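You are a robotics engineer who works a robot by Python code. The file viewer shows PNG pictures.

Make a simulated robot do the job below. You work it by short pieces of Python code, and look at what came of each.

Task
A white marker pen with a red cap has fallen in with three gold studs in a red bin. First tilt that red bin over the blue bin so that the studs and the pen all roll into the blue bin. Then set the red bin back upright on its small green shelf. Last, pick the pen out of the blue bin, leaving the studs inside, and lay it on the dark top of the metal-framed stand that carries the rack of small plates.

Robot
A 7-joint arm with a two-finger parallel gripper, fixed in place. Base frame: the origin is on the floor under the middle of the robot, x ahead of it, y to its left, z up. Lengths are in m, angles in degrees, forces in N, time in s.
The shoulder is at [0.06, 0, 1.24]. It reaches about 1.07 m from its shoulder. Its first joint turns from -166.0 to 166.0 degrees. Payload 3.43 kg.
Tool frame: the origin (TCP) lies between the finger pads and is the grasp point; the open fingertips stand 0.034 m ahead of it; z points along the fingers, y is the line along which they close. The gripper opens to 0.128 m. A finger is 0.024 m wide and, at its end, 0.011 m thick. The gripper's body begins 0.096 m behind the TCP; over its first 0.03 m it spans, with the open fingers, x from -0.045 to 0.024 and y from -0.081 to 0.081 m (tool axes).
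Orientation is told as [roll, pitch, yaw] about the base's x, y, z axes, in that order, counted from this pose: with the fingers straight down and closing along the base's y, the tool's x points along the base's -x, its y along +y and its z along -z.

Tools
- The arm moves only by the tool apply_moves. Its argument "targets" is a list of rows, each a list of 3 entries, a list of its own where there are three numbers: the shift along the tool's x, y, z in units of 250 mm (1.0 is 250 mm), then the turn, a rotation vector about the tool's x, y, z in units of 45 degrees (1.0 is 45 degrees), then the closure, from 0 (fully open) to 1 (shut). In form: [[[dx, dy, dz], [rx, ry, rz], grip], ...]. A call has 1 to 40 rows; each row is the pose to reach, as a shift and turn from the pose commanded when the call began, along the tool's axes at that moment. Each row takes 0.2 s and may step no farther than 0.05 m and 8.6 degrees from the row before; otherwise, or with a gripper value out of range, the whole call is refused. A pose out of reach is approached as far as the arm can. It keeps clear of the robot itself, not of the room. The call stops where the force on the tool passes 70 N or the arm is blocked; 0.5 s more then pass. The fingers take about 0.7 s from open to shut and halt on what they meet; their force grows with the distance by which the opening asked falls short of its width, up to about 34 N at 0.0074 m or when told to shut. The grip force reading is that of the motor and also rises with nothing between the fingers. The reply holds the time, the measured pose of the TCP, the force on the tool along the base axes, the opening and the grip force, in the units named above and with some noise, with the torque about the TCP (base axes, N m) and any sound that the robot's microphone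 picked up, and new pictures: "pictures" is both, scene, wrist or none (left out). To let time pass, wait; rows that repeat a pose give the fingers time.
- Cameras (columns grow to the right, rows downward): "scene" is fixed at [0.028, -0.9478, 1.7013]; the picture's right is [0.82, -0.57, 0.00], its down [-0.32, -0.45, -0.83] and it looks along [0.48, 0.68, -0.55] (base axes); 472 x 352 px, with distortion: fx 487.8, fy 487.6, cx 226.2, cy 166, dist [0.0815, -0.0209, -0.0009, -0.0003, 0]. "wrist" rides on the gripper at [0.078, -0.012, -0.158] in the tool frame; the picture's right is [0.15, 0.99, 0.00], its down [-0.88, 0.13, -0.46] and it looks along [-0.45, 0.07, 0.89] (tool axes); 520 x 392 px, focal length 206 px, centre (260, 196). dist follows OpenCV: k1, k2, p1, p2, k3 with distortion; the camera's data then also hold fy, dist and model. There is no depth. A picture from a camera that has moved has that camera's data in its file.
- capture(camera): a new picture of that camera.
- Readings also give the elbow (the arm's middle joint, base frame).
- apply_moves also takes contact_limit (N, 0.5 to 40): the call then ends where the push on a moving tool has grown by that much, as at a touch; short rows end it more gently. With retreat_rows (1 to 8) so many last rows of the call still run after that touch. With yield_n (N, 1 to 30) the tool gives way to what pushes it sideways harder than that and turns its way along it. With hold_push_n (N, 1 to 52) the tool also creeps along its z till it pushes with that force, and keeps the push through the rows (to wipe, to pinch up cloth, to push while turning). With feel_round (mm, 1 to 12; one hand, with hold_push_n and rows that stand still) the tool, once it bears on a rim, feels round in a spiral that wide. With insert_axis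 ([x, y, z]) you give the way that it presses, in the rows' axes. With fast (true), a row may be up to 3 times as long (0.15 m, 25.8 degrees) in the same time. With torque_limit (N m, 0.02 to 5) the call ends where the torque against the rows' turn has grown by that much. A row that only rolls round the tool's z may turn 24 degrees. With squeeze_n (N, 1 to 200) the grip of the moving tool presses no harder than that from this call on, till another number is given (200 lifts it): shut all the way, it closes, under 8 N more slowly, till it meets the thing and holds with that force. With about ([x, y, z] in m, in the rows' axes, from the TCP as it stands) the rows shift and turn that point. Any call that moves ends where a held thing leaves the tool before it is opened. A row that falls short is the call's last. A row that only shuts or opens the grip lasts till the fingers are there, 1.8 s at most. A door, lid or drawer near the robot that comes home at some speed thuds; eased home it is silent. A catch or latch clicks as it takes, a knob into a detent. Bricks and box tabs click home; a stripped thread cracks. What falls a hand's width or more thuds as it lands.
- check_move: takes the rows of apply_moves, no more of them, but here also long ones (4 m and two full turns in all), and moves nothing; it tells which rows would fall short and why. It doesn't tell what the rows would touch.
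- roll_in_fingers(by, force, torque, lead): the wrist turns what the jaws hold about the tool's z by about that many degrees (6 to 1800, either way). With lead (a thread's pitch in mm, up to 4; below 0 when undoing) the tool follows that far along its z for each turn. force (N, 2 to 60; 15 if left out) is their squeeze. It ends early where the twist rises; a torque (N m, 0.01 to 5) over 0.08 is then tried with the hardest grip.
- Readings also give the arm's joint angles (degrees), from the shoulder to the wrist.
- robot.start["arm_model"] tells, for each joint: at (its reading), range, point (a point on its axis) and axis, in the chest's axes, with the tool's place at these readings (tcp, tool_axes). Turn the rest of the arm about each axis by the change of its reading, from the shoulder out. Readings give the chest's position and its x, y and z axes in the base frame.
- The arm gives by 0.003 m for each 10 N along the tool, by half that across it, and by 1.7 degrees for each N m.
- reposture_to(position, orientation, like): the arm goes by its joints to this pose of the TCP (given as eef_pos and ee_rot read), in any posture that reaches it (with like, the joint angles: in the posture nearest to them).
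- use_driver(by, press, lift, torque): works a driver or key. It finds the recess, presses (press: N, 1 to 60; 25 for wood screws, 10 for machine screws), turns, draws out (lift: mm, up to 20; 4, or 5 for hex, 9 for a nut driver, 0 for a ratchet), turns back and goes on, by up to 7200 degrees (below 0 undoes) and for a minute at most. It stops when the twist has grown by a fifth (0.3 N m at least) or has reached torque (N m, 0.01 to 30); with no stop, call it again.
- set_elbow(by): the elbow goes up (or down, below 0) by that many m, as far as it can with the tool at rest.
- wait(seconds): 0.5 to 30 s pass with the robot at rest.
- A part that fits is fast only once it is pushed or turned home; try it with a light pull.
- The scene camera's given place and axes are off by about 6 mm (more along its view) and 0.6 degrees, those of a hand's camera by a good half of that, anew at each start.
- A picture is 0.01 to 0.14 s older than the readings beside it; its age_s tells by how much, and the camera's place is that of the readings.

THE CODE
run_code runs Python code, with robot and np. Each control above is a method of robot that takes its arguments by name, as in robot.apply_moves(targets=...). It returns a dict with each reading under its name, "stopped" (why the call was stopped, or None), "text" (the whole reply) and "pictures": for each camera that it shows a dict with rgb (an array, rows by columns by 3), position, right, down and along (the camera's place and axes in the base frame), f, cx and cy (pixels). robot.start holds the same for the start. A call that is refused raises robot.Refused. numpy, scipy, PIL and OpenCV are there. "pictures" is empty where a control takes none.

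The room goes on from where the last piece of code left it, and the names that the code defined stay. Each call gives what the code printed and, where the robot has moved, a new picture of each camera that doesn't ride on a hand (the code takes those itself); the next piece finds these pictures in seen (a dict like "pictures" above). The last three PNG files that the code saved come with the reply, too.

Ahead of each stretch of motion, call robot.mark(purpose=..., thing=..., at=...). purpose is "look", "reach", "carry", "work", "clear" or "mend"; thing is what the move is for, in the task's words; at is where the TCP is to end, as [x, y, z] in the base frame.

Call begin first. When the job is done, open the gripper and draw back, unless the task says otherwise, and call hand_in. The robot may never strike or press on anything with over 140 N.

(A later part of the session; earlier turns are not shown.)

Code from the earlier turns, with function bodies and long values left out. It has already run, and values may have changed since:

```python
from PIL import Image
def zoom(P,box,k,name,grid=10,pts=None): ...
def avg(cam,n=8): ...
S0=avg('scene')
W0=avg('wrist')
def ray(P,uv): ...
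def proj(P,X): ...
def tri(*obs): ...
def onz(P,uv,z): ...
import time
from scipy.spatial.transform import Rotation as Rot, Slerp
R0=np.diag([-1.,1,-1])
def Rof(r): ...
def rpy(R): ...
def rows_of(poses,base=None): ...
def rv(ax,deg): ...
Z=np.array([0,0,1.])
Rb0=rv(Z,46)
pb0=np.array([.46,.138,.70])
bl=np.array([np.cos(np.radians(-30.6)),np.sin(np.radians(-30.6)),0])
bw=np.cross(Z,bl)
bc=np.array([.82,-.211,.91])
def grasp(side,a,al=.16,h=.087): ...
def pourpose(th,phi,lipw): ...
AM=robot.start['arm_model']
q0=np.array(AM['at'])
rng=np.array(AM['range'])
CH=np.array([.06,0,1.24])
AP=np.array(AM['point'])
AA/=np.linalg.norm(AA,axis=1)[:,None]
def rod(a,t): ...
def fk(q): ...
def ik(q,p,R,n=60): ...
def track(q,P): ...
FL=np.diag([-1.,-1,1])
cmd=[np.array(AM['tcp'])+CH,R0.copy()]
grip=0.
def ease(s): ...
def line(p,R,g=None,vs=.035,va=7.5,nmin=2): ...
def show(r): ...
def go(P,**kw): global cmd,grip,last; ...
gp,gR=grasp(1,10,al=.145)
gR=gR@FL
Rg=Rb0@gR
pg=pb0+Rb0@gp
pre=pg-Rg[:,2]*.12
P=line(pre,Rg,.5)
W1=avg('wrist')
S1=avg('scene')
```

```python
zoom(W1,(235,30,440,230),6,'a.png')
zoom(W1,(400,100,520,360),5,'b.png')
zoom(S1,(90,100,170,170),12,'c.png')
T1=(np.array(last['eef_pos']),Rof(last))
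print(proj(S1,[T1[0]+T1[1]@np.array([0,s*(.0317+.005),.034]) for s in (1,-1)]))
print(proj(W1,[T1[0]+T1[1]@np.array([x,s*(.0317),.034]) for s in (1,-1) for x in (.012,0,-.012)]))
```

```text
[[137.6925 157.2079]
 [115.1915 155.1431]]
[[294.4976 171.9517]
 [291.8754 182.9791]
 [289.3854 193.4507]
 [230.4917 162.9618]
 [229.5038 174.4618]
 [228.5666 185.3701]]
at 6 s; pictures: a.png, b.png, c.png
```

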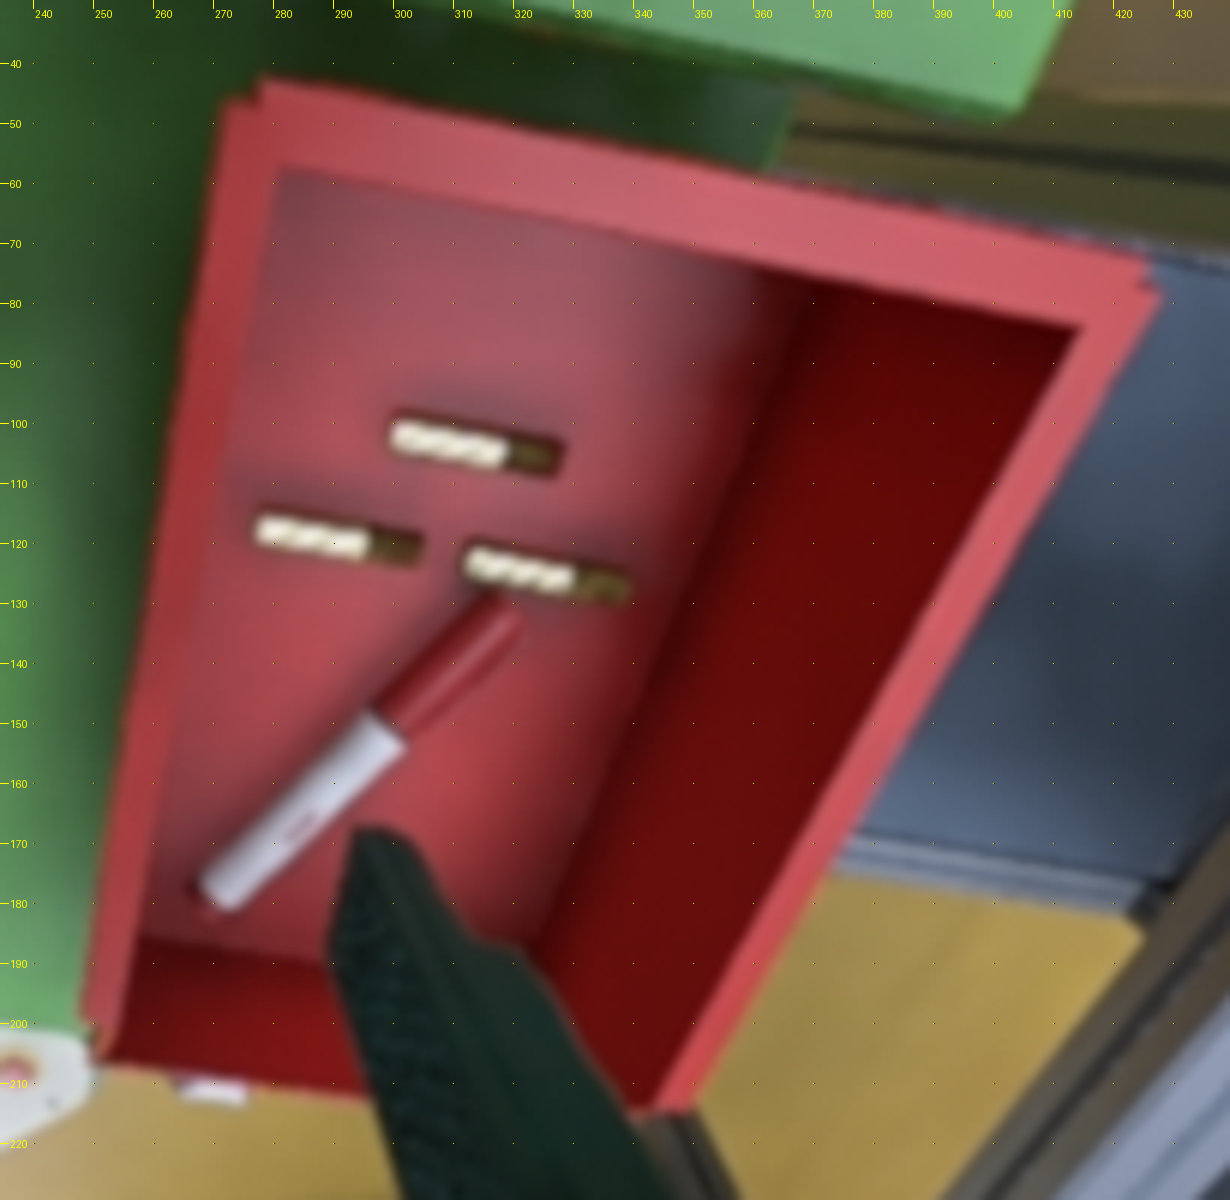

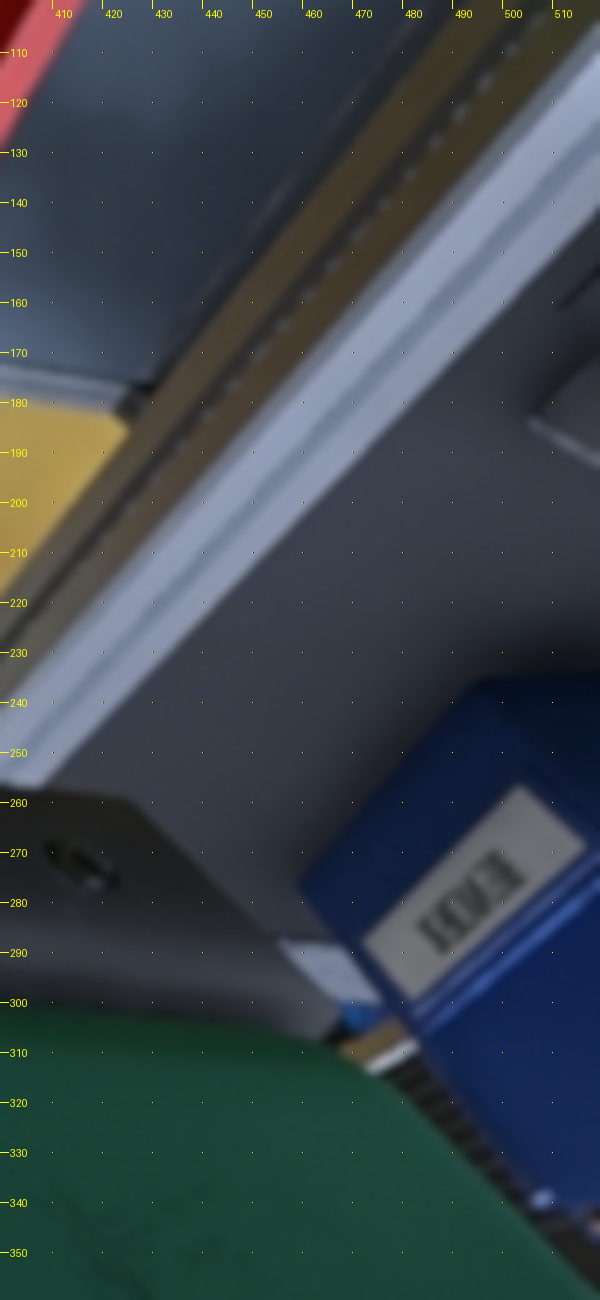

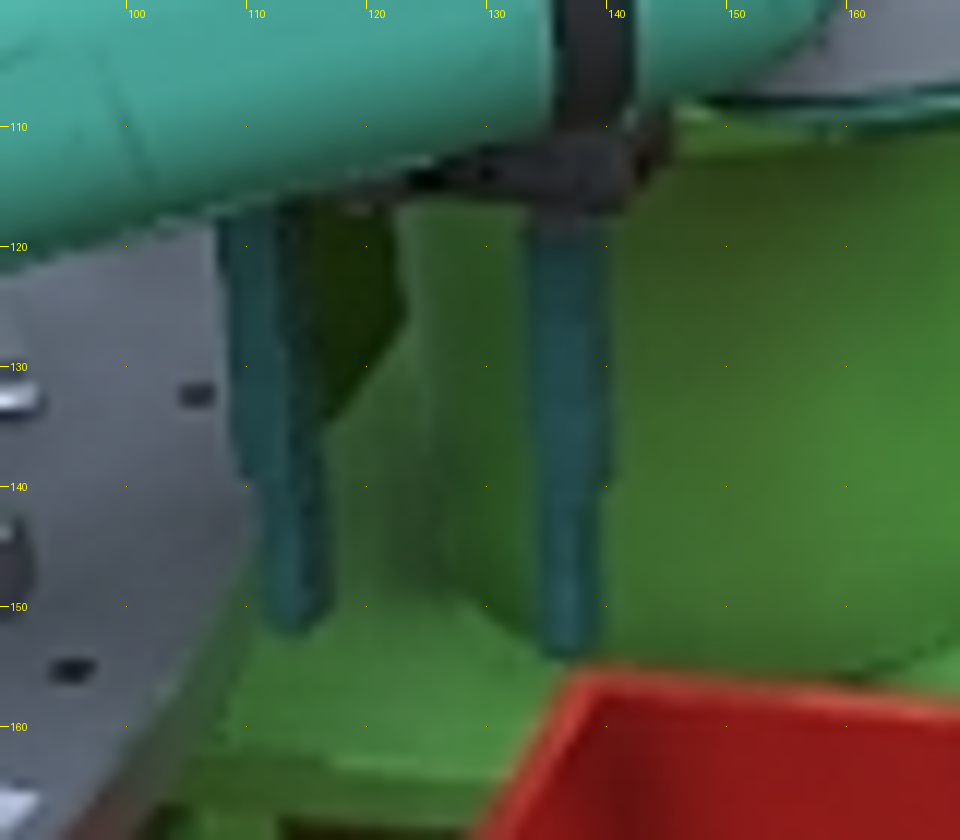

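```python
from scipy.optimize import least_squares
def corr(P,x=None):
    x=CX if x is None else x
    d=x[:6] if 'dist' in P else x[6:12]
    M=np.stack([P['right'],P['down'],P['along']],1);Q=dict(P)
    Q['position']=P['position']+M@d[:3];M=M@Rot.from_rotvec(d[3:]).as_matrix()
    Q['right'],Q['down'],Q['along']=M.T;return Q
OBS={'backL in':[(S0,(139.8,157.8)),(W0,(239.6,188.3)),(W1,(280.5,56.5))],
'backR in':[(S0,(180.5,161.5)),(W0,(204.3,213)),(W1,(414.7,84.2))],
'frontL':[(S0,(114.7,213.8)),(W0,(185,114.5)),(W1,(249.5,206.5))],
'frontR':[(S0,(162.7,220)),(W0,(148.3,148))],
'frontL bot':[(S0,(118.3,226.8)),(W0,(195.5,117))],
'rimL end':[(S0,(117.3,188.5)),(W0,(197.5,133)),(W1,(247.5,199))],
'rimR end':[(S0,(169,195.2)),(W1,(349.5,214.7))],
'shelfL':[(S0,(91.5,236)),(W0,(198.3,84.5))],'shelfR':[(S0,(153,243.7)),(W0,(152.5,128))],
'stud2':[(S0,(155,193)),(W0,(216.7,174.3)),(W1,(309.3,103.4))],
'stud3':[(W0,(204,173)),(W1,(321,124.5))],
'penmid':[(S0,(150.3,207)),(W0,(198.3,157.7)),(W1,(298.8,151.3))],
'penend':[(W0,(191.3,132)),(W1,(270.3,179.3))],
'hole1':[(S0,(95.5,155.3)),(W0,(266,149.5)),(W1,(144.7,96.3))],
'hole2':[(S0,(70.8,180.7)),(W0,(233.2,92.8)),(W1,(150.4,205.4))],
'standFL':[(S0,(196.7,257.3)),(W0,(55,132.3))],'standFLin':[(S0,(212.5,248.5)),(W0,(60.3,152))],
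'blue bl':[(S0,(271.7,246.3)),(W0,(46.5,193)),(W1,(459,276.5))],
'rackL':[(S0,(243.3,190.3)),(W1,(505,184))],
'ring':[(S0,(32.7,156.6)),(W0,(292.5,63.5))]}
KN=[(S1,(136.7,152.8),T1[0]+T1[1]@np.array([0,.0367,.034]),1.),(S1,(114.3,150.6),T1[0]+T1[1]@np.array([0,-.0367,.034]),1.)]
def BA():
    global CX,PT
    ks=list(OBS);X0=np.concatenate([tri(*OBS[k])[0] for k in ks])
    sg=np.r_[.004,.004,.008,[.007]*3,.0025,.0025,.004,[.004]*3]
    def res(x):
        r=[x[:12]/sg]
        for i,k in enumerate(ks):
            for P,uv in OBS[k]: r.append((proj(corr(P,x),x[12+3*i:15+3*i])[0]-uv)/.5)
        for P,uv,X,s in KN: r.append((proj(corr(P,x),X)[0]-uv)/s)
        return np.concatenate(r)
    o=least_squares(res,np.r_[np.zeros(12),X0],loss='soft_l1',x_scale=.01)
    CX=o.x[:12];PT=dict(zip(ks,o.x[12:].reshape(-1,3)))
    print(CX,np.sqrt(np.mean(o.fun**2)),o.fun[-2*len(KN):])
BA()
for k in PT: print(k,PT[k],Rb0.T@(PT[k]-pb0))
c=corr(W1)
zp=PT['penmid'][2]
print('pen',onz(c,(320,130.5),zp),onz(c,(268,181.5),zp),np.linalg.norm(onz(c,(320,130.5),zp)-onz(c,(268,181.5),zp)),np.linalg.norm(onz(c,(295.5,148.3),zp)-onz(c,(302.2,154),zp)))
print('stud',np.linalg.norm(onz(c,(299.5,102),zp)-onz(c,(328,106),zp)),np.linalg.norm(onz(c,(310,100.3),zp)-onz(c,(309,106.7),zp)))
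zt=PT['blue bl'][2]
print(onz(c,(495,235),zt),onz(corr(S0),(353,242.5),zt))
for z in [.905,0.91,.915]:
  print(z,[onz(corr(S0),uv,z)[:2] for uv in [(272.5,212.3),(361,209),(344.7,176.3),(265.5,180.3)]])
```

```text
[ 0.001   0.0017 -0.0169 -0.0069  0.0017 -0.0064 -0.0003  0.0032  0.0053
 -0.0025  0.007   0.0039] 0.6152204790885575 [0.841  0.0178 0.968  0.027 ]
backL in [0.5857 0.3669 0.7901] [0.252  0.0686 0.0901]
backR in [0.6894 0.2633 0.7936] [ 0.2495 -0.0779  0.0936]
frontL [0.41   0.1934 0.7406] [0.0051 0.0745 0.0406]
frontR [0.5184 0.0848 0.7402] [ 0.0023 -0.079   0.0402]
frontL bot [0.4205 0.2044 0.6759] [ 0.0204  0.0745 -0.0241]
rimL end [0.4456 0.2406 0.7927] [0.0638 0.0816 0.0927]
rimR end [0.5634 0.1204 0.793 ] [ 0.0592 -0.0866  0.093 ]
shelfL [0.3329 0.2114 0.6762] [-0.0355  0.1424 -0.0238]
shelfR [0.4734 0.0723 0.6763] [-0.038  -0.0553 -0.0237]
stud2 [0.5921 0.2797 0.6906] [ 0.1937  0.0034 -0.0094]
stud3 [0.5928 0.239  0.6937] [ 0.1649 -0.0253 -0.0063]
penmid [0.5392 0.2179 0.6938] [ 0.1125 -0.0015 -0.0062]
penend [0.4631 0.1985 0.6971] [ 0.0457  0.0398 -0.0029]
hole1 [0.4537 0.4212 0.818 ] [0.1993 0.2012 0.118 ]
hole2 [0.3352 0.3264 0.8179] [0.0489 0.2206 0.1179]
standFL [ 0.5008 -0.1397  0.7751] [-0.1714 -0.2222  0.0751]
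standFLin [ 0.553  -0.1381  0.7781] [-0.134  -0.2587  0.0781]
blue bl [ 0.6952 -0.2196  0.7744] [-0.0938 -0.4176  0.0744]
rackL [0.7799 0.0294 0.7754] [ 0.1441 -0.3056  0.0754]
ring [0.2658 0.4424 0.8699] [0.0841 0.3512 0.1699]
pen [0.5869 0.231  0.6938] [0.4551 0.1955 0.6938] 0.13649495020336005 0.017490017718867674
stud 0.04650253900049854 0.009535422215749396
[ 0.7649 -0.0998  0.7744] [ 0.8906 -0.3339  0.7744]
0.905 [array([ 0.682 , -0.2261]), array([ 0.881 , -0.3447]), array([ 0.9551, -0.2164]), array([ 0.7559, -0.1046])]
0.91 [array([ 0.6779, -0.2307]), array([ 0.8756, -0.3485]), array([ 0.9493, -0.221 ]), array([ 0.7513, -0.1099])]
0.915 [array([ 0.6738, -0.2352]), array([ 0.8703, -0.3523]), array([ 0.9435, -0.2256]), array([ 0.7468, -0.1153])]
at 6 s; pictures: none, as the robot has not moved
```

```python
print(proj(corr(W1),[T1[0]+T1[1]@np.array([x,s*(.0317),.034]) for s in (1,-1) for x in (.012,-.012)]))
X,e=tri((corr(S0),(119.3,95)),(corr(W0),(295.5,235)));print(X,e,Rb0.T@(X-pb0))
for uv in [(115,97),(169,104)]: print('plate',Rb0.T@(onz(corr(S0),uv,X[2]-.005)-pb0))
for uv in [(122,103),(135,108),(150,110),(170,107),(184,98)]: print('flange',Rb0.T@(onz(corr(S0),uv,X[2]-.025)-pb0))
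for uv in [(248,240),(270,226),(310,230),(328,245)]: print('flange w',Rb0.T@(onz(corr(W0),uv,X[2]-.025)-pb0))
print('cam now',Rb0.T@(W1['position']-pb0))
zoom(W0,(220,160,360,260),7,'b.png')
```

```text
[[294.1922 167.4024]
 [288.9727 189.6539]
 [228.4045 158.2543]
 [226.5486 181.5157]]
[0.5998 0.5098 0.967 ] [0.0016, 0.0016] [0.3646 0.1577 0.267 ]
plate [0.3541 0.171  0.262 ]
plate [ 0.3361 -0.0238  0.262 ]
flange [0.3527 0.1481 0.242 ]
flange [0.3248 0.0928 0.242 ]
flange [0.3198 0.0389 0.242 ]
flange [ 0.3532 -0.0216  0.242 ]
flange [ 0.4292 -0.0526  0.242 ]
flange w [0.3256 0.0475 0.242 ]
flange w [0.325  0.1155 0.242 ]
flange w [0.3939 0.185  0.242 ]
flange w [0.462  0.1967 0.242 ]
cam now [0.2682 0.0869 0.3476]
at 6 s; pictures: b.png
```

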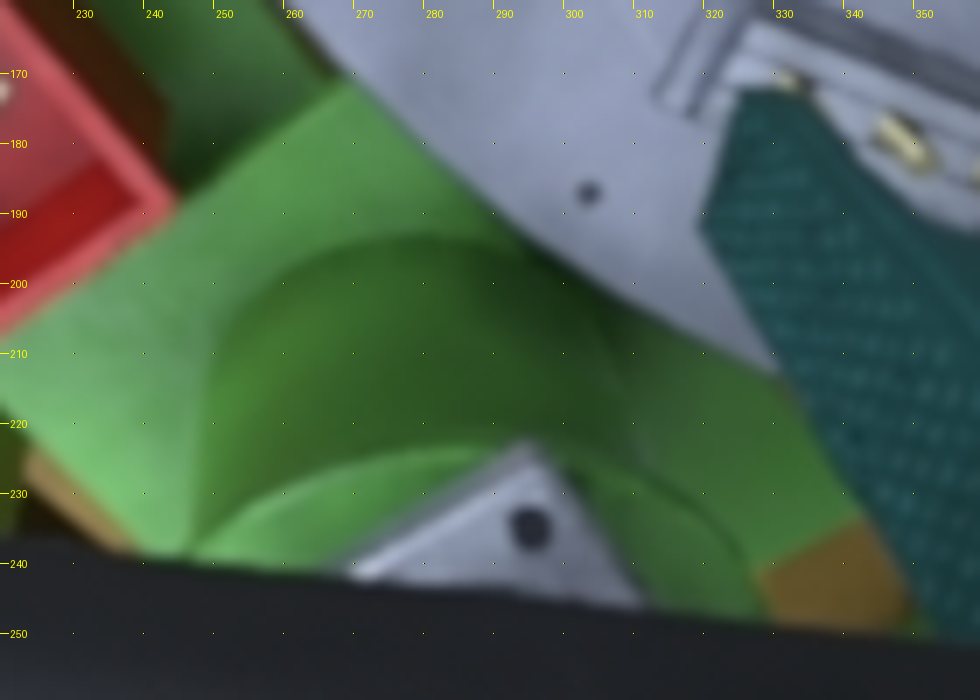

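```python
pg=pb0+Rb0@np.array([.142,.074,.069])
Rb1=rv(Z,45.2);pb1=np.array([.4642,.139,.676])
Rg=Rb1@gR
robot.mark(purpose="reach",thing="red bin",at=pg.tolist())
P=line(pg,Rg,.72,vs=.03)
go(P+[(pg,Rg,1.)])
W2=avg('wrist');S2=avg('scene')
zoom(W2,(0,0,520,392),2,'w.png',grid=20)
zoom(S2,(85,120,205,260),7,'a.png')
```

```text
{'stopped': None, 'time': 8.7, 'eef_pos': [0.5063, 0.2921, 0.7677], 'ee_rot': [-0.2, -9.9, -134.8], 'wrist_force': [-0.2, -0.4, -0.3], 'wrist_torque': [0.04, -0.1, -0.05], 'gripper_width': 0.0029, 'finger_force': 34.4, 'joint angles': [9.3, 81.9, -112.3, 94.2, -93.3, 75.9, 41.1], 'elbow': [0.4877, -0.0332, 1.1626]}
  > joints allow a turn about the tool's z of: [130.0, -210.0]
  cmd [0.5054 0.2916 0.769 ] [   0.   -10.  -134.8]
at 9 s; pictures: scene, w.png, a.png
```

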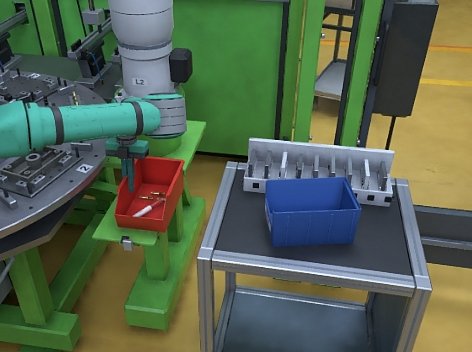

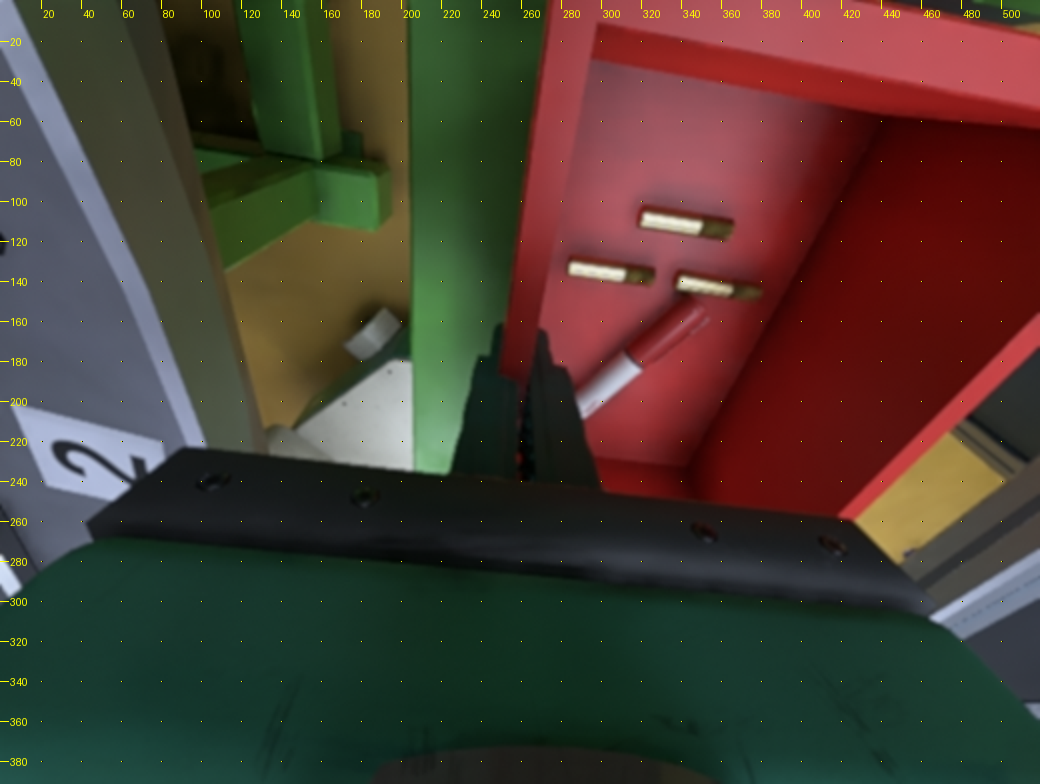

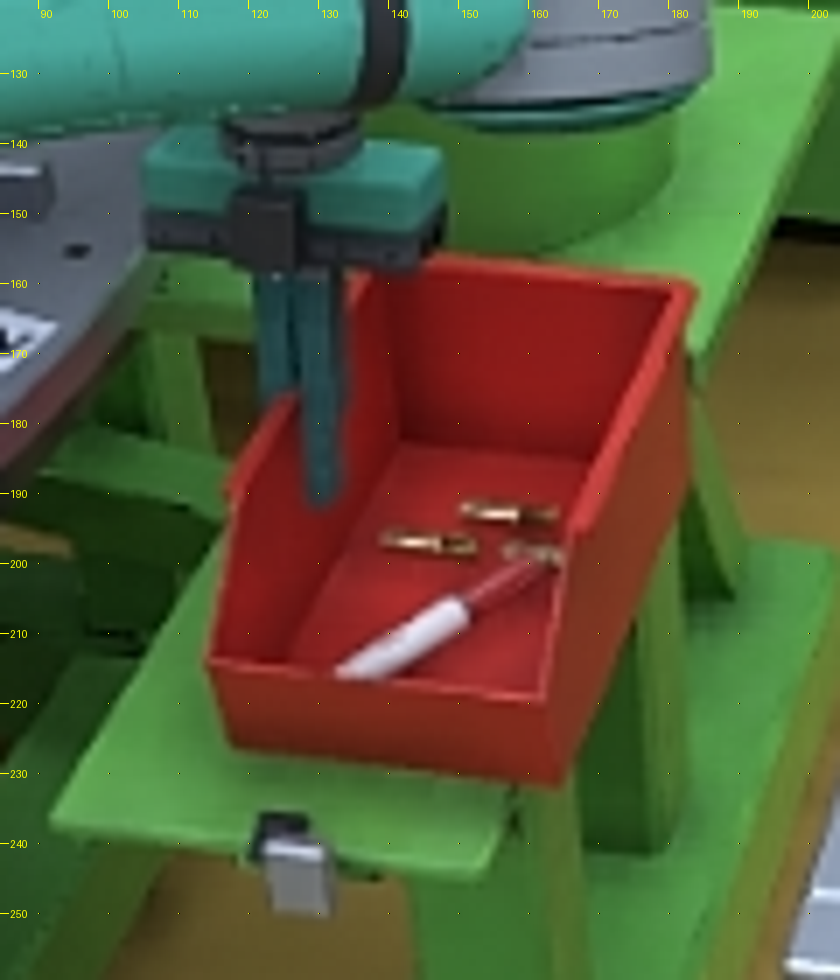

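```python
T2=(np.array(last['eef_pos']),Rof(last))
hw=.075
def mk(polys,edges): return [np.array(p,float) for p in polys],np.array(edges,float)
side=lambda s:[(.017,s*hw,.002),(.249,s*hw,.002),(.249,s*hw,.116),(.058,s*hw,.116),(0,s*hw,.064)]
RED=mk([[(.017,-hw,.002),(.249,-hw,.002),(.249,hw,.002),(.017,hw,.002)],[(.017,-hw,.002),(.017,hw,.002),(0,hw,.064),(0,-hw,.064)],side(1),side(-1)],
 [[(0,-hw,.064),(0,hw,.064)]]+[[(0,s*hw,.064),(.058,s*hw,.116)] for s in (1,-1)]+[[(.058,s*hw,.116),(.249,s*hw,.116)] for s in (1,-1)])
a_,b_,h_=.111,.070,-.114
BLU=mk([[(-1,-1,h_),(1,-1,h_),(1,1,h_),(-1,1,h_)]]+[[(-a_,s*b_,h_),(a_,s*b_,h_),(a_,s*b_,0),(-a_,s*b_,0)] for s in (1,-1)]+[[(s*a_,-b_,h_),(s*a_,b_,h_),(s*a_,b_,t),(s*a_,-b_,t)] for s,t in ((1,0),(-1,-.05))],
 [[(-a_,s*b_,0),(a_,s*b_,0)] for s in (1,-1)]+[[(s*a_,-b_,t),(s*a_,b_,t)] for s,t in ((1,0),(-1,-.05))])
def prep(B):
    ns=[];ds=[];En=[];Ed=[]
    for p in B[0]:
        n=np.cross(p[1]-p[0],p[2]-p[1]);n/=np.linalg.norm(n);ns.append(n);ds.append(n@p[0])
        e=[np.cross(n,p[(i+1)%len(p)]-p[i]) for i in range(len(p))];d=[e[i]@p[i] for i in range(len(p))]
        En.append((e+e)[:5]);Ed.append((d+d)[:5])
    return np.array(ns),np.array(ds),np.array(En),np.array(Ed),B[1]
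REDp,BLUp=prep(RED),prep(BLU)
def cr(a,b): return np.stack([a[...,1]*b[...,2]-a[...,2]*b[...,1],a[...,2]*b[...,0]-a[...,0]*b[...,2],a[...,0]*b[...,1]-a[...,1]*b[...,0]],-1)
def contacts(B,x,u,h,r):
    ns,ds,En,Ed,E=B;N=len(x);o=[]
    for s in (1,-1):
        e=x+s*h[:,None]*u;d=e@ns.T-ds
        ins=((e@En.reshape(-1,3).T).reshape(N,-1,5)>=Ed).all(2)
        o.append((np.where(ins,r[:,None]+.0015-np.abs(d),-1),np.sign(d)[...,None]*ns,np.repeat(s*h[:,None],len(ns),1)))
    A=E[:,0];D=E[:,1]-A;Ln=np.linalg.norm(D,axis=1);D=D/Ln[:,None]
    w=x[:,None]-A;b=u@D.T;d=(w*u[:,None]).sum(2);e=(w*D).sum(2)
    s=np.clip((b*e-d)/np.maximum(1-b*b,1e-6),-h[:,None],h[:,None]);t=np.clip(e+b*s,0,Ln);s=np.clip(b*t-d,-h[:,None],h[:,None])
    v=w+s[...,None]*u[:,None]-t[...,None]*D;dist=np.linalg.norm(v,axis=2)+1e-9
    o.append((r[:,None]+.0015-dist,v/dist[...,None],s))
    return [np.concatenate([k[i] for k in o],1) for i in range(3)]
def sim(posefn,T,xb,ub,L,r,mu,mur,dt=3e-4):
    N=len(L);h=L/2-r;Ia=r*r/2;It=L*L/12+r*r/4
    p,R=posefn(0);x=p+np.einsum('nij,nj->ni',R,xb);u=np.einsum('nij,nj->ni',R,ub);v=np.zeros((N,3));w=np.zeros((N,3));st=None
    k=350.**2;c=250.
    for it in range(int(T/dt)):
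        if it%20==0:
            p,R=posefn(it*dt);p2,R2=posefn((it+20)*dt);dp=(p2-p)/(20*dt);dR=(R2-R)/(20*dt)
            Wm=dR@R.transpose(0,2,1);wb=np.stack([Wm[:,2,1],Wm[:,0,2],Wm[:,1,0]],1)
        else: p=p+dp*dt;R=R+dR*dt
        d1,n1,s1=contacts(REDp,np.einsum('nji,nj->ni',R,x-p),np.einsum('nji,nj->ni',R,u),h,r);n1=n1@R.transpose(0,2,1)
        d2,n2,s2=contacts(BLUp,x,u,h,r)
        d=np.c_[d1,d2];n=np.concatenate([n1,n2],1);s=np.c_[s1,s2]
        if st is None: st=np.zeros_like(n)
        i,j=np.nonzero(d>0);nn=n[i,j];arm=s[i,j,None]*u[i]-r[i,None]*nn
        vr=v[i]+cr(w[i],arm)-(j<d1.shape[1])[:,None]*(dp[i]+cr(wb[i],x[i]+arm-p[i]))
        vn=(vr*nn).sum(1);vt=vr-vn[:,None]*nn;fn=np.maximum(k*d[i,j]-c*vn,0)
        z=st[i,j];z=z-(z*nn).sum(1)[:,None]*nn+vt*dt;ft=-.4*k*z-.3*c*vt;m=np.linalg.norm(ft,axis=1)+1e-12
        sc=np.minimum(1,mu[i]*fn/m);ft*=sc[:,None];z*=sc[:,None];st[:]=0;st[i,j]=z
        F=fn[:,None]*nn+ft;Tq=cr(arm,F)-(mur[i]*fn)[:,None]*w[i]/(np.linalg.norm(w[i],axis=1)[:,None]+.3)
        Ft=np.stack([np.bincount(i,F[:,a],N) for a in range(3)],1);Tt=np.stack([np.bincount(i,Tq[:,a],N) for a in range(3)],1)
        v=v+(Ft-[0,0,9.81])*dt
        Lm=It[:,None]*w+((Ia-It)*(w*u).sum(1))[:,None]*u+Tt*dt
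        x=x+v*dt;u=u+cr(Lm/It[:,None],u)*dt;u/=np.linalg.norm(u,axis=1)[:,None]
        w=Lm/It[:,None]+((1/Ia-1/It)*(Lm*u).sum(1))[:,None]*u
    return x,u,v
cfgs=[(0,0,.045),(15,0,.045),(30,-.01,.045),(-20,0,.045),(-35,.01,.045),(0,0,.02)]
M=40;rs=np.random.default_rng(0);N=len(cfgs)*M
cf=np.repeat(np.array(cfgs),M,0);ispen=np.tile(np.arange(M)<28,len(cfgs))
L=np.where(ispen,.138,.046);r=np.where(ispen,.0087,.0047);mu=rs.uniform(.3,1.,N);mur=10**rs.uniform(-4.5,-3.3,N)
ang=np.where(ispen,np.radians(-31),np.pi/2)+rs.normal(0,.04,N)+(~ispen)*rs.normal(0,.4,N);ub=np.c_[np.cos(ang),np.sin(ang),0*ang]
xb=np.c_[np.where(ispen,.095,.08),np.where(ispen,.011,rs.uniform(-.04,.04,N)),r+.0036]
Rz_=rv(Z,90)
def posefn(t):
    th=np.interp(t,[0,2,2.5,4.7,9],[0,60,72,120,120]);ph=cf[:,0]*min(1,t/1.)
    R=rv([1,0,0],th)@Rot.from_euler('z',(90-ph)[:,None],degrees=True).as_matrix()
    lip=np.c_[cf[:,1],cf[:,2],.015+.078*np.abs(np.sin(np.radians(cf[:,0])))+max(0,.066*np.cos(np.radians(th+15)))]
    return lip-R@np.array([0,0,.064]),R
t0=time.time();x,u,v=sim(posefn,6.,xb,ub,L,r,mu,mur);print(time.time()-t0)
def report():
  ins=(np.abs(x[:,0])<a_)&(np.abs(x[:,1])<b_)&(x[:,2]<-.02)
  for i,c_ in enumerate(cfgs):
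    s=slice(i*M,i*M+M);pn=ispen[s]
    cl=np.minimum(a_-np.abs(x[s,0]),b_-np.abs(x[s,1]))[pn]
    print(c_,'pen in',ins[s][pn].mean().round(2),'left in red',(x[s,2]>-.02).mean().round(2),'stud in',ins[s][~pn].mean().round(2),'free',(cl>.025).mean().round(2),'flat',(np.abs(u[s,2])[pn]<.1).mean().round(2),'x',x[s,0][pn].mean().round(3),x[s,0][pn].std().round(3))
report()
```

```text
17.757641315460205
(0, 0, 0.045) pen in 1.0 left in red 0.0 stud in 1.0 free 0.93 flat 0.64 x 0.052 0.015
(15, 0, 0.045) pen in 1.0 left in red 0.0 stud in 1.0 free 0.75 flat 0.75 x 0.048 0.018
(30, -0.01, 0.045) pen in 1.0 left in red 0.0 stud in 1.0 free 0.71 flat 0.36 x 0.059 0.037
(-20, 0, 0.045) pen in 1.0 left in red 0.0 stud in 1.0 free 0.18 flat 0.54 x 0.007 0.065
(-35, 0.01, 0.045) pen in 0.86 left in red 0.0 stud in 1.0 free 0.61 flat 0.71 x -0.021 0.055
(0, 0, 0.02) pen in 1.0 left in red 0.0 stud in 1.0 free 0.86 flat 0.68 x 0.028 0.028
at 9 s; pictures: none, as the robot has not moved
```

```python
print(max(np.linalg.norm(fk(np.r_[q0[:3],a,q0[4:]])[2][5]-CH) for a in np.arange(2,40)))
def run(cfgs,M=48,npen=36,T=6.):
    global cf
    N=len(cfgs)*M;cf=np.repeat(np.array(cfgs,float),M,0);ispen=np.tile(np.arange(M)<npen,len(cfgs))
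    cf[:,1:3]+=rs.normal(0,.004,(N,2));cf[:,0]+=rs.normal(0,1.5,N)
    L=np.where(ispen,rs.uniform(.134,.146,N),.046);r=np.where(ispen,.0087,.0047);mu=rs.uniform(.3,1.,N);mur=10**rs.uniform(-4.5,-3.3,N)
    ang=np.where(ispen,np.radians(-31),np.pi/2)+rs.normal(0,.04,N)+(~ispen)*rs.normal(0,.4,N);ub=np.c_[np.cos(ang),np.sin(ang),0*ang]
    xb=np.c_[np.where(ispen,.095,.08),np.where(ispen,.011,rs.uniform(-.04,.04,N)),r+.0036]
    Rp=Rot.from_euler('z',cf[:,3:4],degrees=True).as_matrix()
    def pf(t):
        th=np.interp(t,[0,2,2.5,4.7,9],[0,60,72,120,120]);ph=cf[:,0]*min(1,t/1.)
        R=Rp@rv([1,0,0],th)@Rot.from_euler('z',(90-ph)[:,None],degrees=True).as_matrix()
        lip=np.c_[cf[:,1],cf[:,2],cf[:,4]+.078*np.abs(np.sin(np.radians(cf[:,0])))+max(0,.066*np.cos(np.radians(th+15)))]
        return lip-R@np.array([0,0,.064]),R
    x,u,v=sim(pf,T,xb,ub,L,r,mu,mur)
    ins=(np.abs(x[:,0])<a_)&(np.abs(x[:,1])<b_)&(x[:,2]<-.02)
    for i,c_ in enumerate(cfgs):
        s=slice(i*M,i*M+npen);cl=np.minimum(a_-np.abs(x[s,0]),b_-np.abs(x[s,1]))
        an=np.degrees(np.arctan2(u[s,1],u[s,0]))%180
        print(c_,'pen',ins[s].mean().round(2),'stud',ins[i*M+npen:i*M+M].mean().round(2),'free',(cl>.025).mean().round(2),'flat',(np.abs(u[s,2])<.1).mean().round(2),'x',np.percentile(x[s,0],[15,50,85]).round(3),'ang',np.percentile(an,[15,50,85]).round())
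t0=time.time()
run([(0,-.02,.02,0,.015),(0,-.02,.035,0,.015),(0,-.02,.005,0,.015),(10,-.02,.02,0,.015),(20,-.025,.02,0,.015),(0,-.02,.025,-20,.015),(0,-.02,.025,20,.015),(15,-.03,.025,-20,.015),(15,-.03,.015,-35,.015),(10,-.03,.015,30,.015)]);print(time.time()-t0)
```

```text
0.8242276270018671
(0, -0.02, 0.02, 0, 0.015) pen 1.0 stud 1.0 free 0.81 flat 0.56 x [-0.006  0.018  0.048] ang [ 11.  82. 100.]
(0, -0.02, 0.035, 0, 0.015) pen 1.0 stud 1.0 free 0.81 flat 0.78 x [0.017 0.031 0.054] ang [ 92. 152. 163.]
(0, -0.02, 0.005, 0, 0.015) pen 1.0 stud 1.0 free 0.75 flat 0.56 x [0.007 0.027 0.05 ] ang [  9.  87. 178.]
(10, -0.02, 0.02, 0, 0.015) pen 1.0 stud 1.0 free 0.89 flat 0.64 x [-0.007  0.04   0.054] ang [ 20.  58. 115.]
(20, -0.025, 0.02, 0, 0.015) pen 1.0 stud 1.0 free 0.81 flat 0.53 x [-0.052  0.013  0.055] ang [ 35.  89. 122.]
(0, -0.02, 0.025, -20, 0.015) pen 1.0 stud 1.0 free 0.69 flat 0.58 x [-0.095 -0.072 -0.026] ang [ 90. 105. 115.]
(0, -0.02, 0.025, 20, 0.015) pen 1.0 stud 1.0 free 0.67 flat 0.53 x [0.036 0.048 0.053] ang [ 69. 162. 176.]
(15, -0.03, 0.025, -20, 0.015) pen 0.97 stud 1.0 free 0.83 flat 0.78 x [-0.083 -0.071 -0.055] ang [106. 116. 121.]
(15, -0.03, 0.015, -35, 0.015) pen 0.67 stud 1.0 free 0.42 flat 0.56 x [-0.085 -0.066 -0.052] ang [ 79. 126. 162.]
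(10, -0.03, 0.015, 30, 0.015) pen 1.0 stud 1.0 free 0.06 flat 0.61 x [0.03  0.037 0.048] ang [  0. 174. 180.]
29.48617386817932
at 9 s; pictures: none, as the robot has not moved
```

```python
run([(0,0,.03,-14,.012),(0,-.01,.03,-8,.012),(0,0,.035,-20,.012),(10,0,.03,-14,.012),(10,0,.035,-20,.012),(0,0,.04,-14,.012),(0,0,.02,-14,.012)],M=110,npen=85)
```

```text
(0, 0, 0.03, -14, 0.012) pen 1.0 stud 1.0 free 0.55 flat 0.64 x [-0.085  0.011  0.04 ] ang [  7. 106. 153.]
(0, -0.01, 0.03, -8, 0.012) pen 1.0 stud 1.0 free 0.59 flat 0.46 x [-0.091  0.023  0.085] ang [ 20. 100. 154.]
(0, 0, 0.035, -20, 0.012) pen 0.95 stud 1.0 free 0.56 flat 0.64 x [-0.069 -0.046  0.045] ang [ 56. 128. 161.]
(10, 0, 0.03, -14, 0.012) pen 1.0 stud 1.0 free 0.59 flat 0.53 x [-0.098 -0.049  0.082] ang [ 76. 104. 141.]
(10, 0, 0.035, -20, 0.012) pen 0.99 stud 1.0 free 0.68 flat 0.65 x [-0.073 -0.052  0.008] ang [ 90. 129. 156.]
(0, 0, 0.04, -14, 0.012) pen 0.99 stud 1.0 free 0.44 flat 0.52 x [-0.056  0.027  0.095] ang [ 19. 102. 153.]
(0, 0, 0.02, -14, 0.012) pen 1.0 stud 1.0 free 0.59 flat 0.68 x [-0.091 -0.042  0.03 ] ang [ 87. 105. 122.]
at 9 s; pictures: none, as the robot has not moved
```

```python
pb1=pb1+Rb1@np.array([0,.003,0])
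gp=Rb1.T@(pg-pb1);print(gp)
bc=np.array([.831,-.212,.892]);BY=-30.7;bl=rv(Z,BY)[:,0];bw=np.cross(Z,bl)
LIP=np.array([0,0,.064])
def tcp_for(lip,th,psi=-4,phi=0):
    R=rv(Z,BY+psi)@rv([1,0,0],th)@rv(Z,90-phi)
    return lip+R@(gp-LIP),R@gR
lipA=bc-.012*bl+.035*bw+Z*.09
pA,RA=tcp_for(lipA,35)
robot.mark(purpose="carry",thing="red bin",at=pA.tolist())
go(line(pg+Z*.08-Rb1[:,0]*.008,Rg,1.,vs=.022))
W3=avg('wrist');S3=avg('scene')
Image.fromarray(np.hstack([W2['rgb'],W3['rgb']])).resize((1560,588)).save('w.png')
zoom(S3,(85,100,205,260),6,'a.png')
```

```text
[0.1373 0.0753 0.093 ]
{'stopped': None, 'time': 10.6, 'eef_pos': [0.4988, 0.2862, 0.8504], 'ee_rot': [-0.1, -9.8, -134.6], 'wrist_force': [0.6, 1.0, -3.5], 'wrist_torque': [0.2, 0.22, -0.01], 'gripper_width': 0.0029, 'finger_force': 34.4, 'joint angles': [12.0, 87.6, -107.2, 101.3, -88.8, 80.6, 43.6], 'elbow': [0.4928, -0.0516, 1.2113]}
  > joints allow a turn about the tool's z of: [130.0, -210.0]
  cmd [0.4998 0.2859 0.849 ] [   0.   -10.  -134.8]
at 11 s; pictures: scene, w.png, a.png
```

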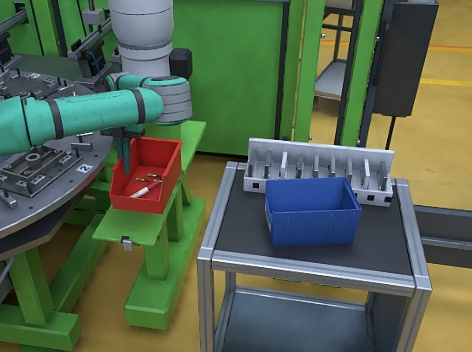

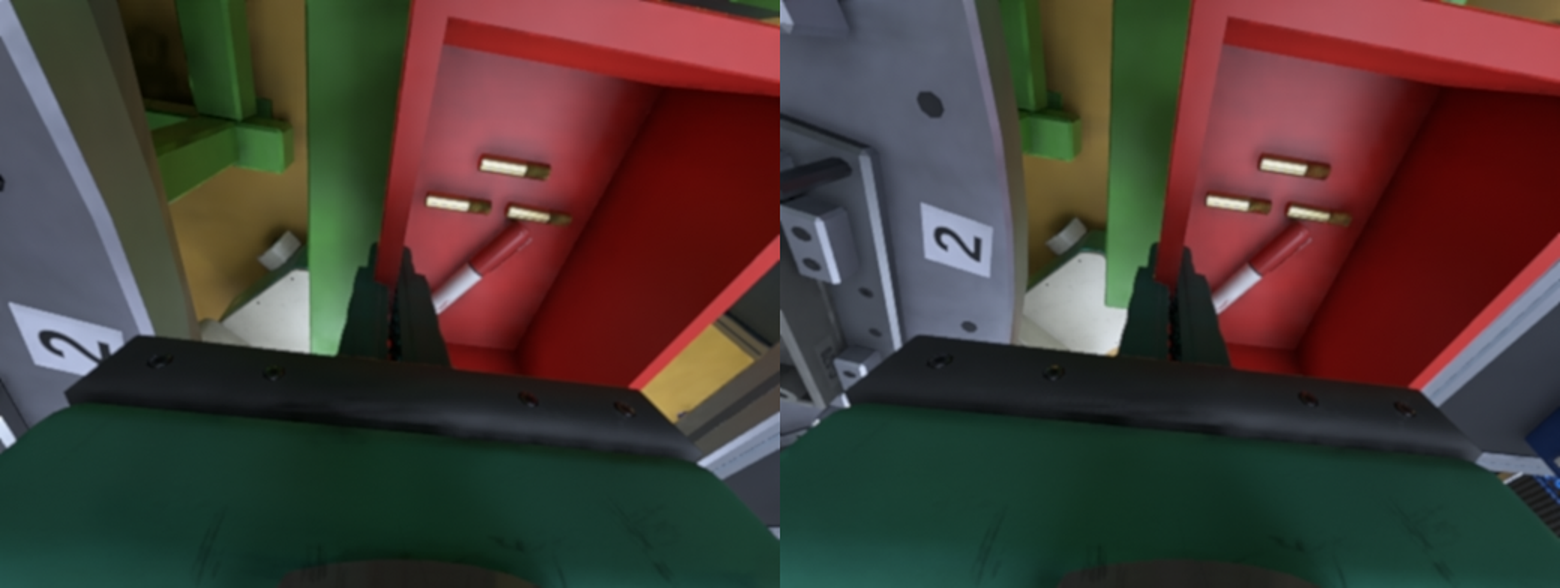

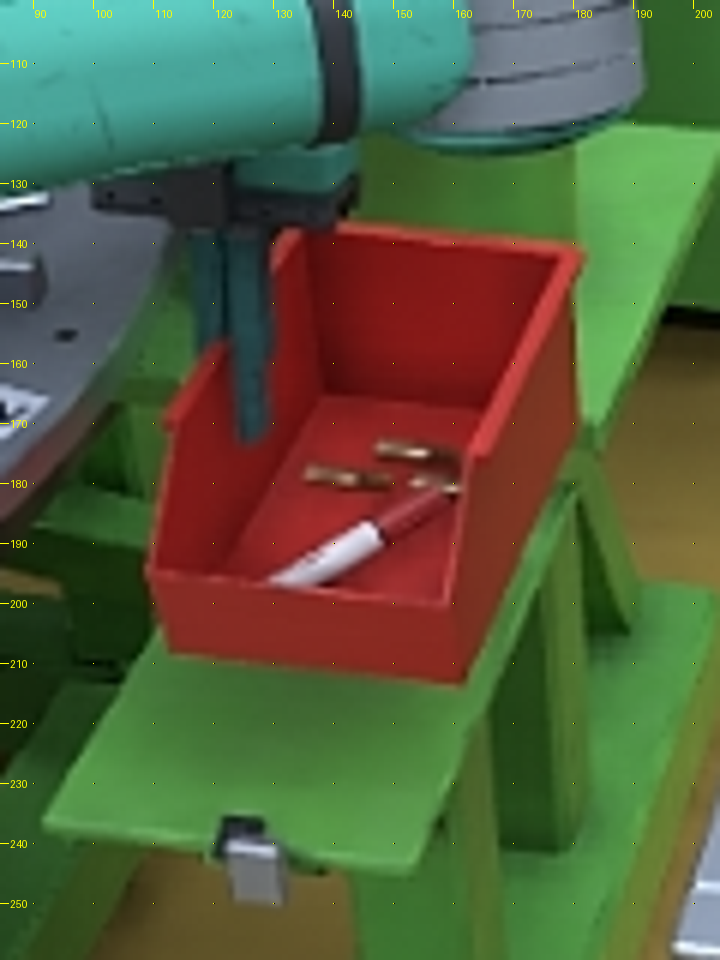

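```python
def bez(pts,s):
    pts=[np.array(p,float) for p in pts]
    while len(pts)>1: pts=[a+(b-a)*s for a,b in zip(pts,pts[1:])]
    return pts[0]
def slerp(Ra,Rb,s): return Rot.from_rotvec(Rot.from_matrix(Rb@Ra.T).as_rotvec()*s).as_matrix()@Ra
def sub(s,a,b): return float(ease(np.clip((s-a)/(b-a),0,1)))
def steps(P):
    Q=[(cmd[0],cmd[1],0)]+P
    return max(np.linalg.norm(a[0]-b[0]) for a,b in zip(Q,Q[1:])),max(np.degrees(Rot.from_matrix(a[1]@b[1].T).magnitude()) for a,b in zip(Q,Q[1:]))
RC=np.array(side(1)+side(-1))*[1,1.03,1]
def binpts(p,R): Rb=R@gR.T;return p+(RC-gp)@Rb.T
p0=cmd[0];n=24
P=[(bez([p0,p0+Z*.2,pA+np.array([-.14,.15,.0]),pA],s),slerp(Rg,RA,sub(s,.45,1)),1.) for s in ease(np.arange(1,n+1)/n)]
print(pA,steps(P))
for p,R,g in P[::2]:
    B=binpts(p,R);print(p.round(3),'frontR bot',B[5].round(3),'backR bot',B[6].round(3))
print('rack',onz(corr(S0),(249,137.5),.9),onz(corr(S0),(243.3,177.5),.82))
PP=[(*tcp_for(bc-.012*bl+.028*bw+Z*(.015+max(0,.066*np.cos(np.radians(th+15)))),th),1.) for th in range(45,130,10)]
print(robot.check_move(targets=rows_of(P+PP))['text'])
for p,R,g in PP: print(p,p-.251*R[:,2],p+R@np.array([-.045,0,-.11]))
```

```text
[ 0.8312 -0.0542  1.0845] (np.float64(0.03844165182800232), np.float64(5.637933437650005))
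[0.5   0.286 0.852] frontR bot [0.523 0.093 0.761] backR bot [0.687 0.258 0.761]
[0.501 0.285 0.874] frontR bot [0.524 0.092 0.783] backR bot [0.688 0.257 0.783]
[0.507 0.279 0.91 ] frontR bot [0.53  0.086 0.819] backR bot [0.694 0.251 0.819]
[0.522 0.264 0.953] frontR bot [0.545 0.071 0.862] backR bot [0.709 0.236 0.862]
[0.55  0.236 0.994] frontR bot [0.573 0.043 0.903] backR bot [0.737 0.208 0.903]
[0.589 0.196 1.028] frontR bot [0.613 0.003 0.937] backR bot [0.776 0.168 0.937]
[0.638 0.146 1.053] frontR bot [ 0.669 -0.041  0.954] backR bot [0.829 0.126 0.969]
[0.691 0.093 1.07 ] frontR bot [ 0.742 -0.078  0.951] backR bot [0.89  0.092 1.006]
[0.74  0.041 1.079] frontR bot [ 0.815 -0.109  0.945] backR bot [0.946 0.058 1.039]
[ 0.783 -0.003  1.083] frontR bot [ 0.873 -0.136  0.942] backR bot [0.99  0.024 1.062]
[ 0.813 -0.035  1.084] frontR bot [ 0.911 -0.161  0.941] backR bot [ 1.02  -0.004  1.072]
[ 0.829 -0.052  1.084] frontR bot [ 0.928 -0.177  0.941] backR bot [ 1.036 -0.021  1.074]
rack [0.8655 0.1182 0.9   ] [0.7853 0.0372 0.82  ]
every row is in reach
[ 0.8167 -0.076   1.0576] [ 0.7347 -0.1944  1.2632] [ 0.7598 -0.1582  1.1219]
[ 0.8044 -0.0938  1.0587] [ 0.7034 -0.2397  1.2361] [ 0.742  -0.1839  1.1046]
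[ 0.7912 -0.1129  1.0551] [ 0.6741 -0.2819  1.1991] [ 0.7252 -0.2082  1.0814]
[ 0.7774 -0.1328  1.0471] [ 0.6479 -0.3198  1.1532] [ 0.7098 -0.2304  1.0528]
[ 0.7635 -0.1529  1.0463] [ 0.6255 -0.3522  1.1113] [ 0.6964 -0.2498  1.0313]
[ 0.7499 -0.1725  1.0412] [ 0.6075 -0.3781  1.0631] [ 0.6852 -0.2659  1.006 ]
[ 0.7369 -0.1912  1.0321] [ 0.5946 -0.3968  1.0102] [ 0.6768 -0.2781  0.9777]
[ 0.7251 -0.2083  1.0192] [ 0.5871 -0.4076  0.9542] [ 0.6713 -0.286   0.9472]
[ 0.7148 -0.2232  1.0028] [ 0.5853 -0.4103  0.8967] [ 0.6688 -0.2896  0.9156]
at 11 s; pictures: scene
```

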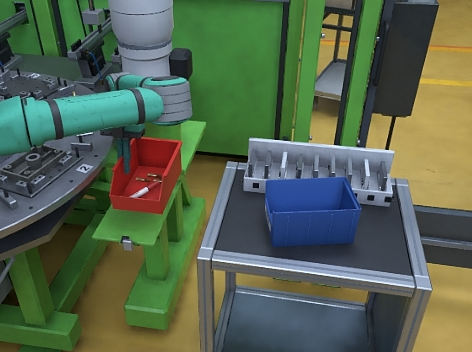

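```python
robot.mark(purpose="carry",thing="red bin",at=pA.tolist())
go(P)
T4=(np.array(last['eef_pos']),Rof(last))
W4=avg('wrist');S4=avg('scene')
zoom(W4,(0,0,520,392),2,'w.png',grid=20)
BR=[bc+bl*a*.1165+bw*b*.0735 for a in (1,-1) for b in (1,-1)]
zoom(S4,(220,50,400,260),5,'a.png',pts=proj(corr(S4),np.r_[binpts(*T4),BR]))
```

```text
{'stopped': None, 'time': 15.7, 'eef_pos': [0.8312, -0.0524, 1.0845], 'ee_rot': [0.2, 24.8, -124.8], 'wrist_force': [0.4, -0.3, -4.0], 'wrist_torque': [0.19, 0.24, -0.02], 'gripper_width': 0.0029, 'finger_force': 34.3, 'joint angles': [42.4, 91.8, -81.9, 67.3, -78.9, 76.7, -31.0], 'elbow': [0.4092, -0.2644, 1.2579]}
  > joints allow a turn about the tool's z of: [210.0, -140.0]
  cmd [ 0.8312 -0.0542  1.0845] [   0.    25.  -124.7]
at 16 s; pictures: scene, w.png, a.png
```

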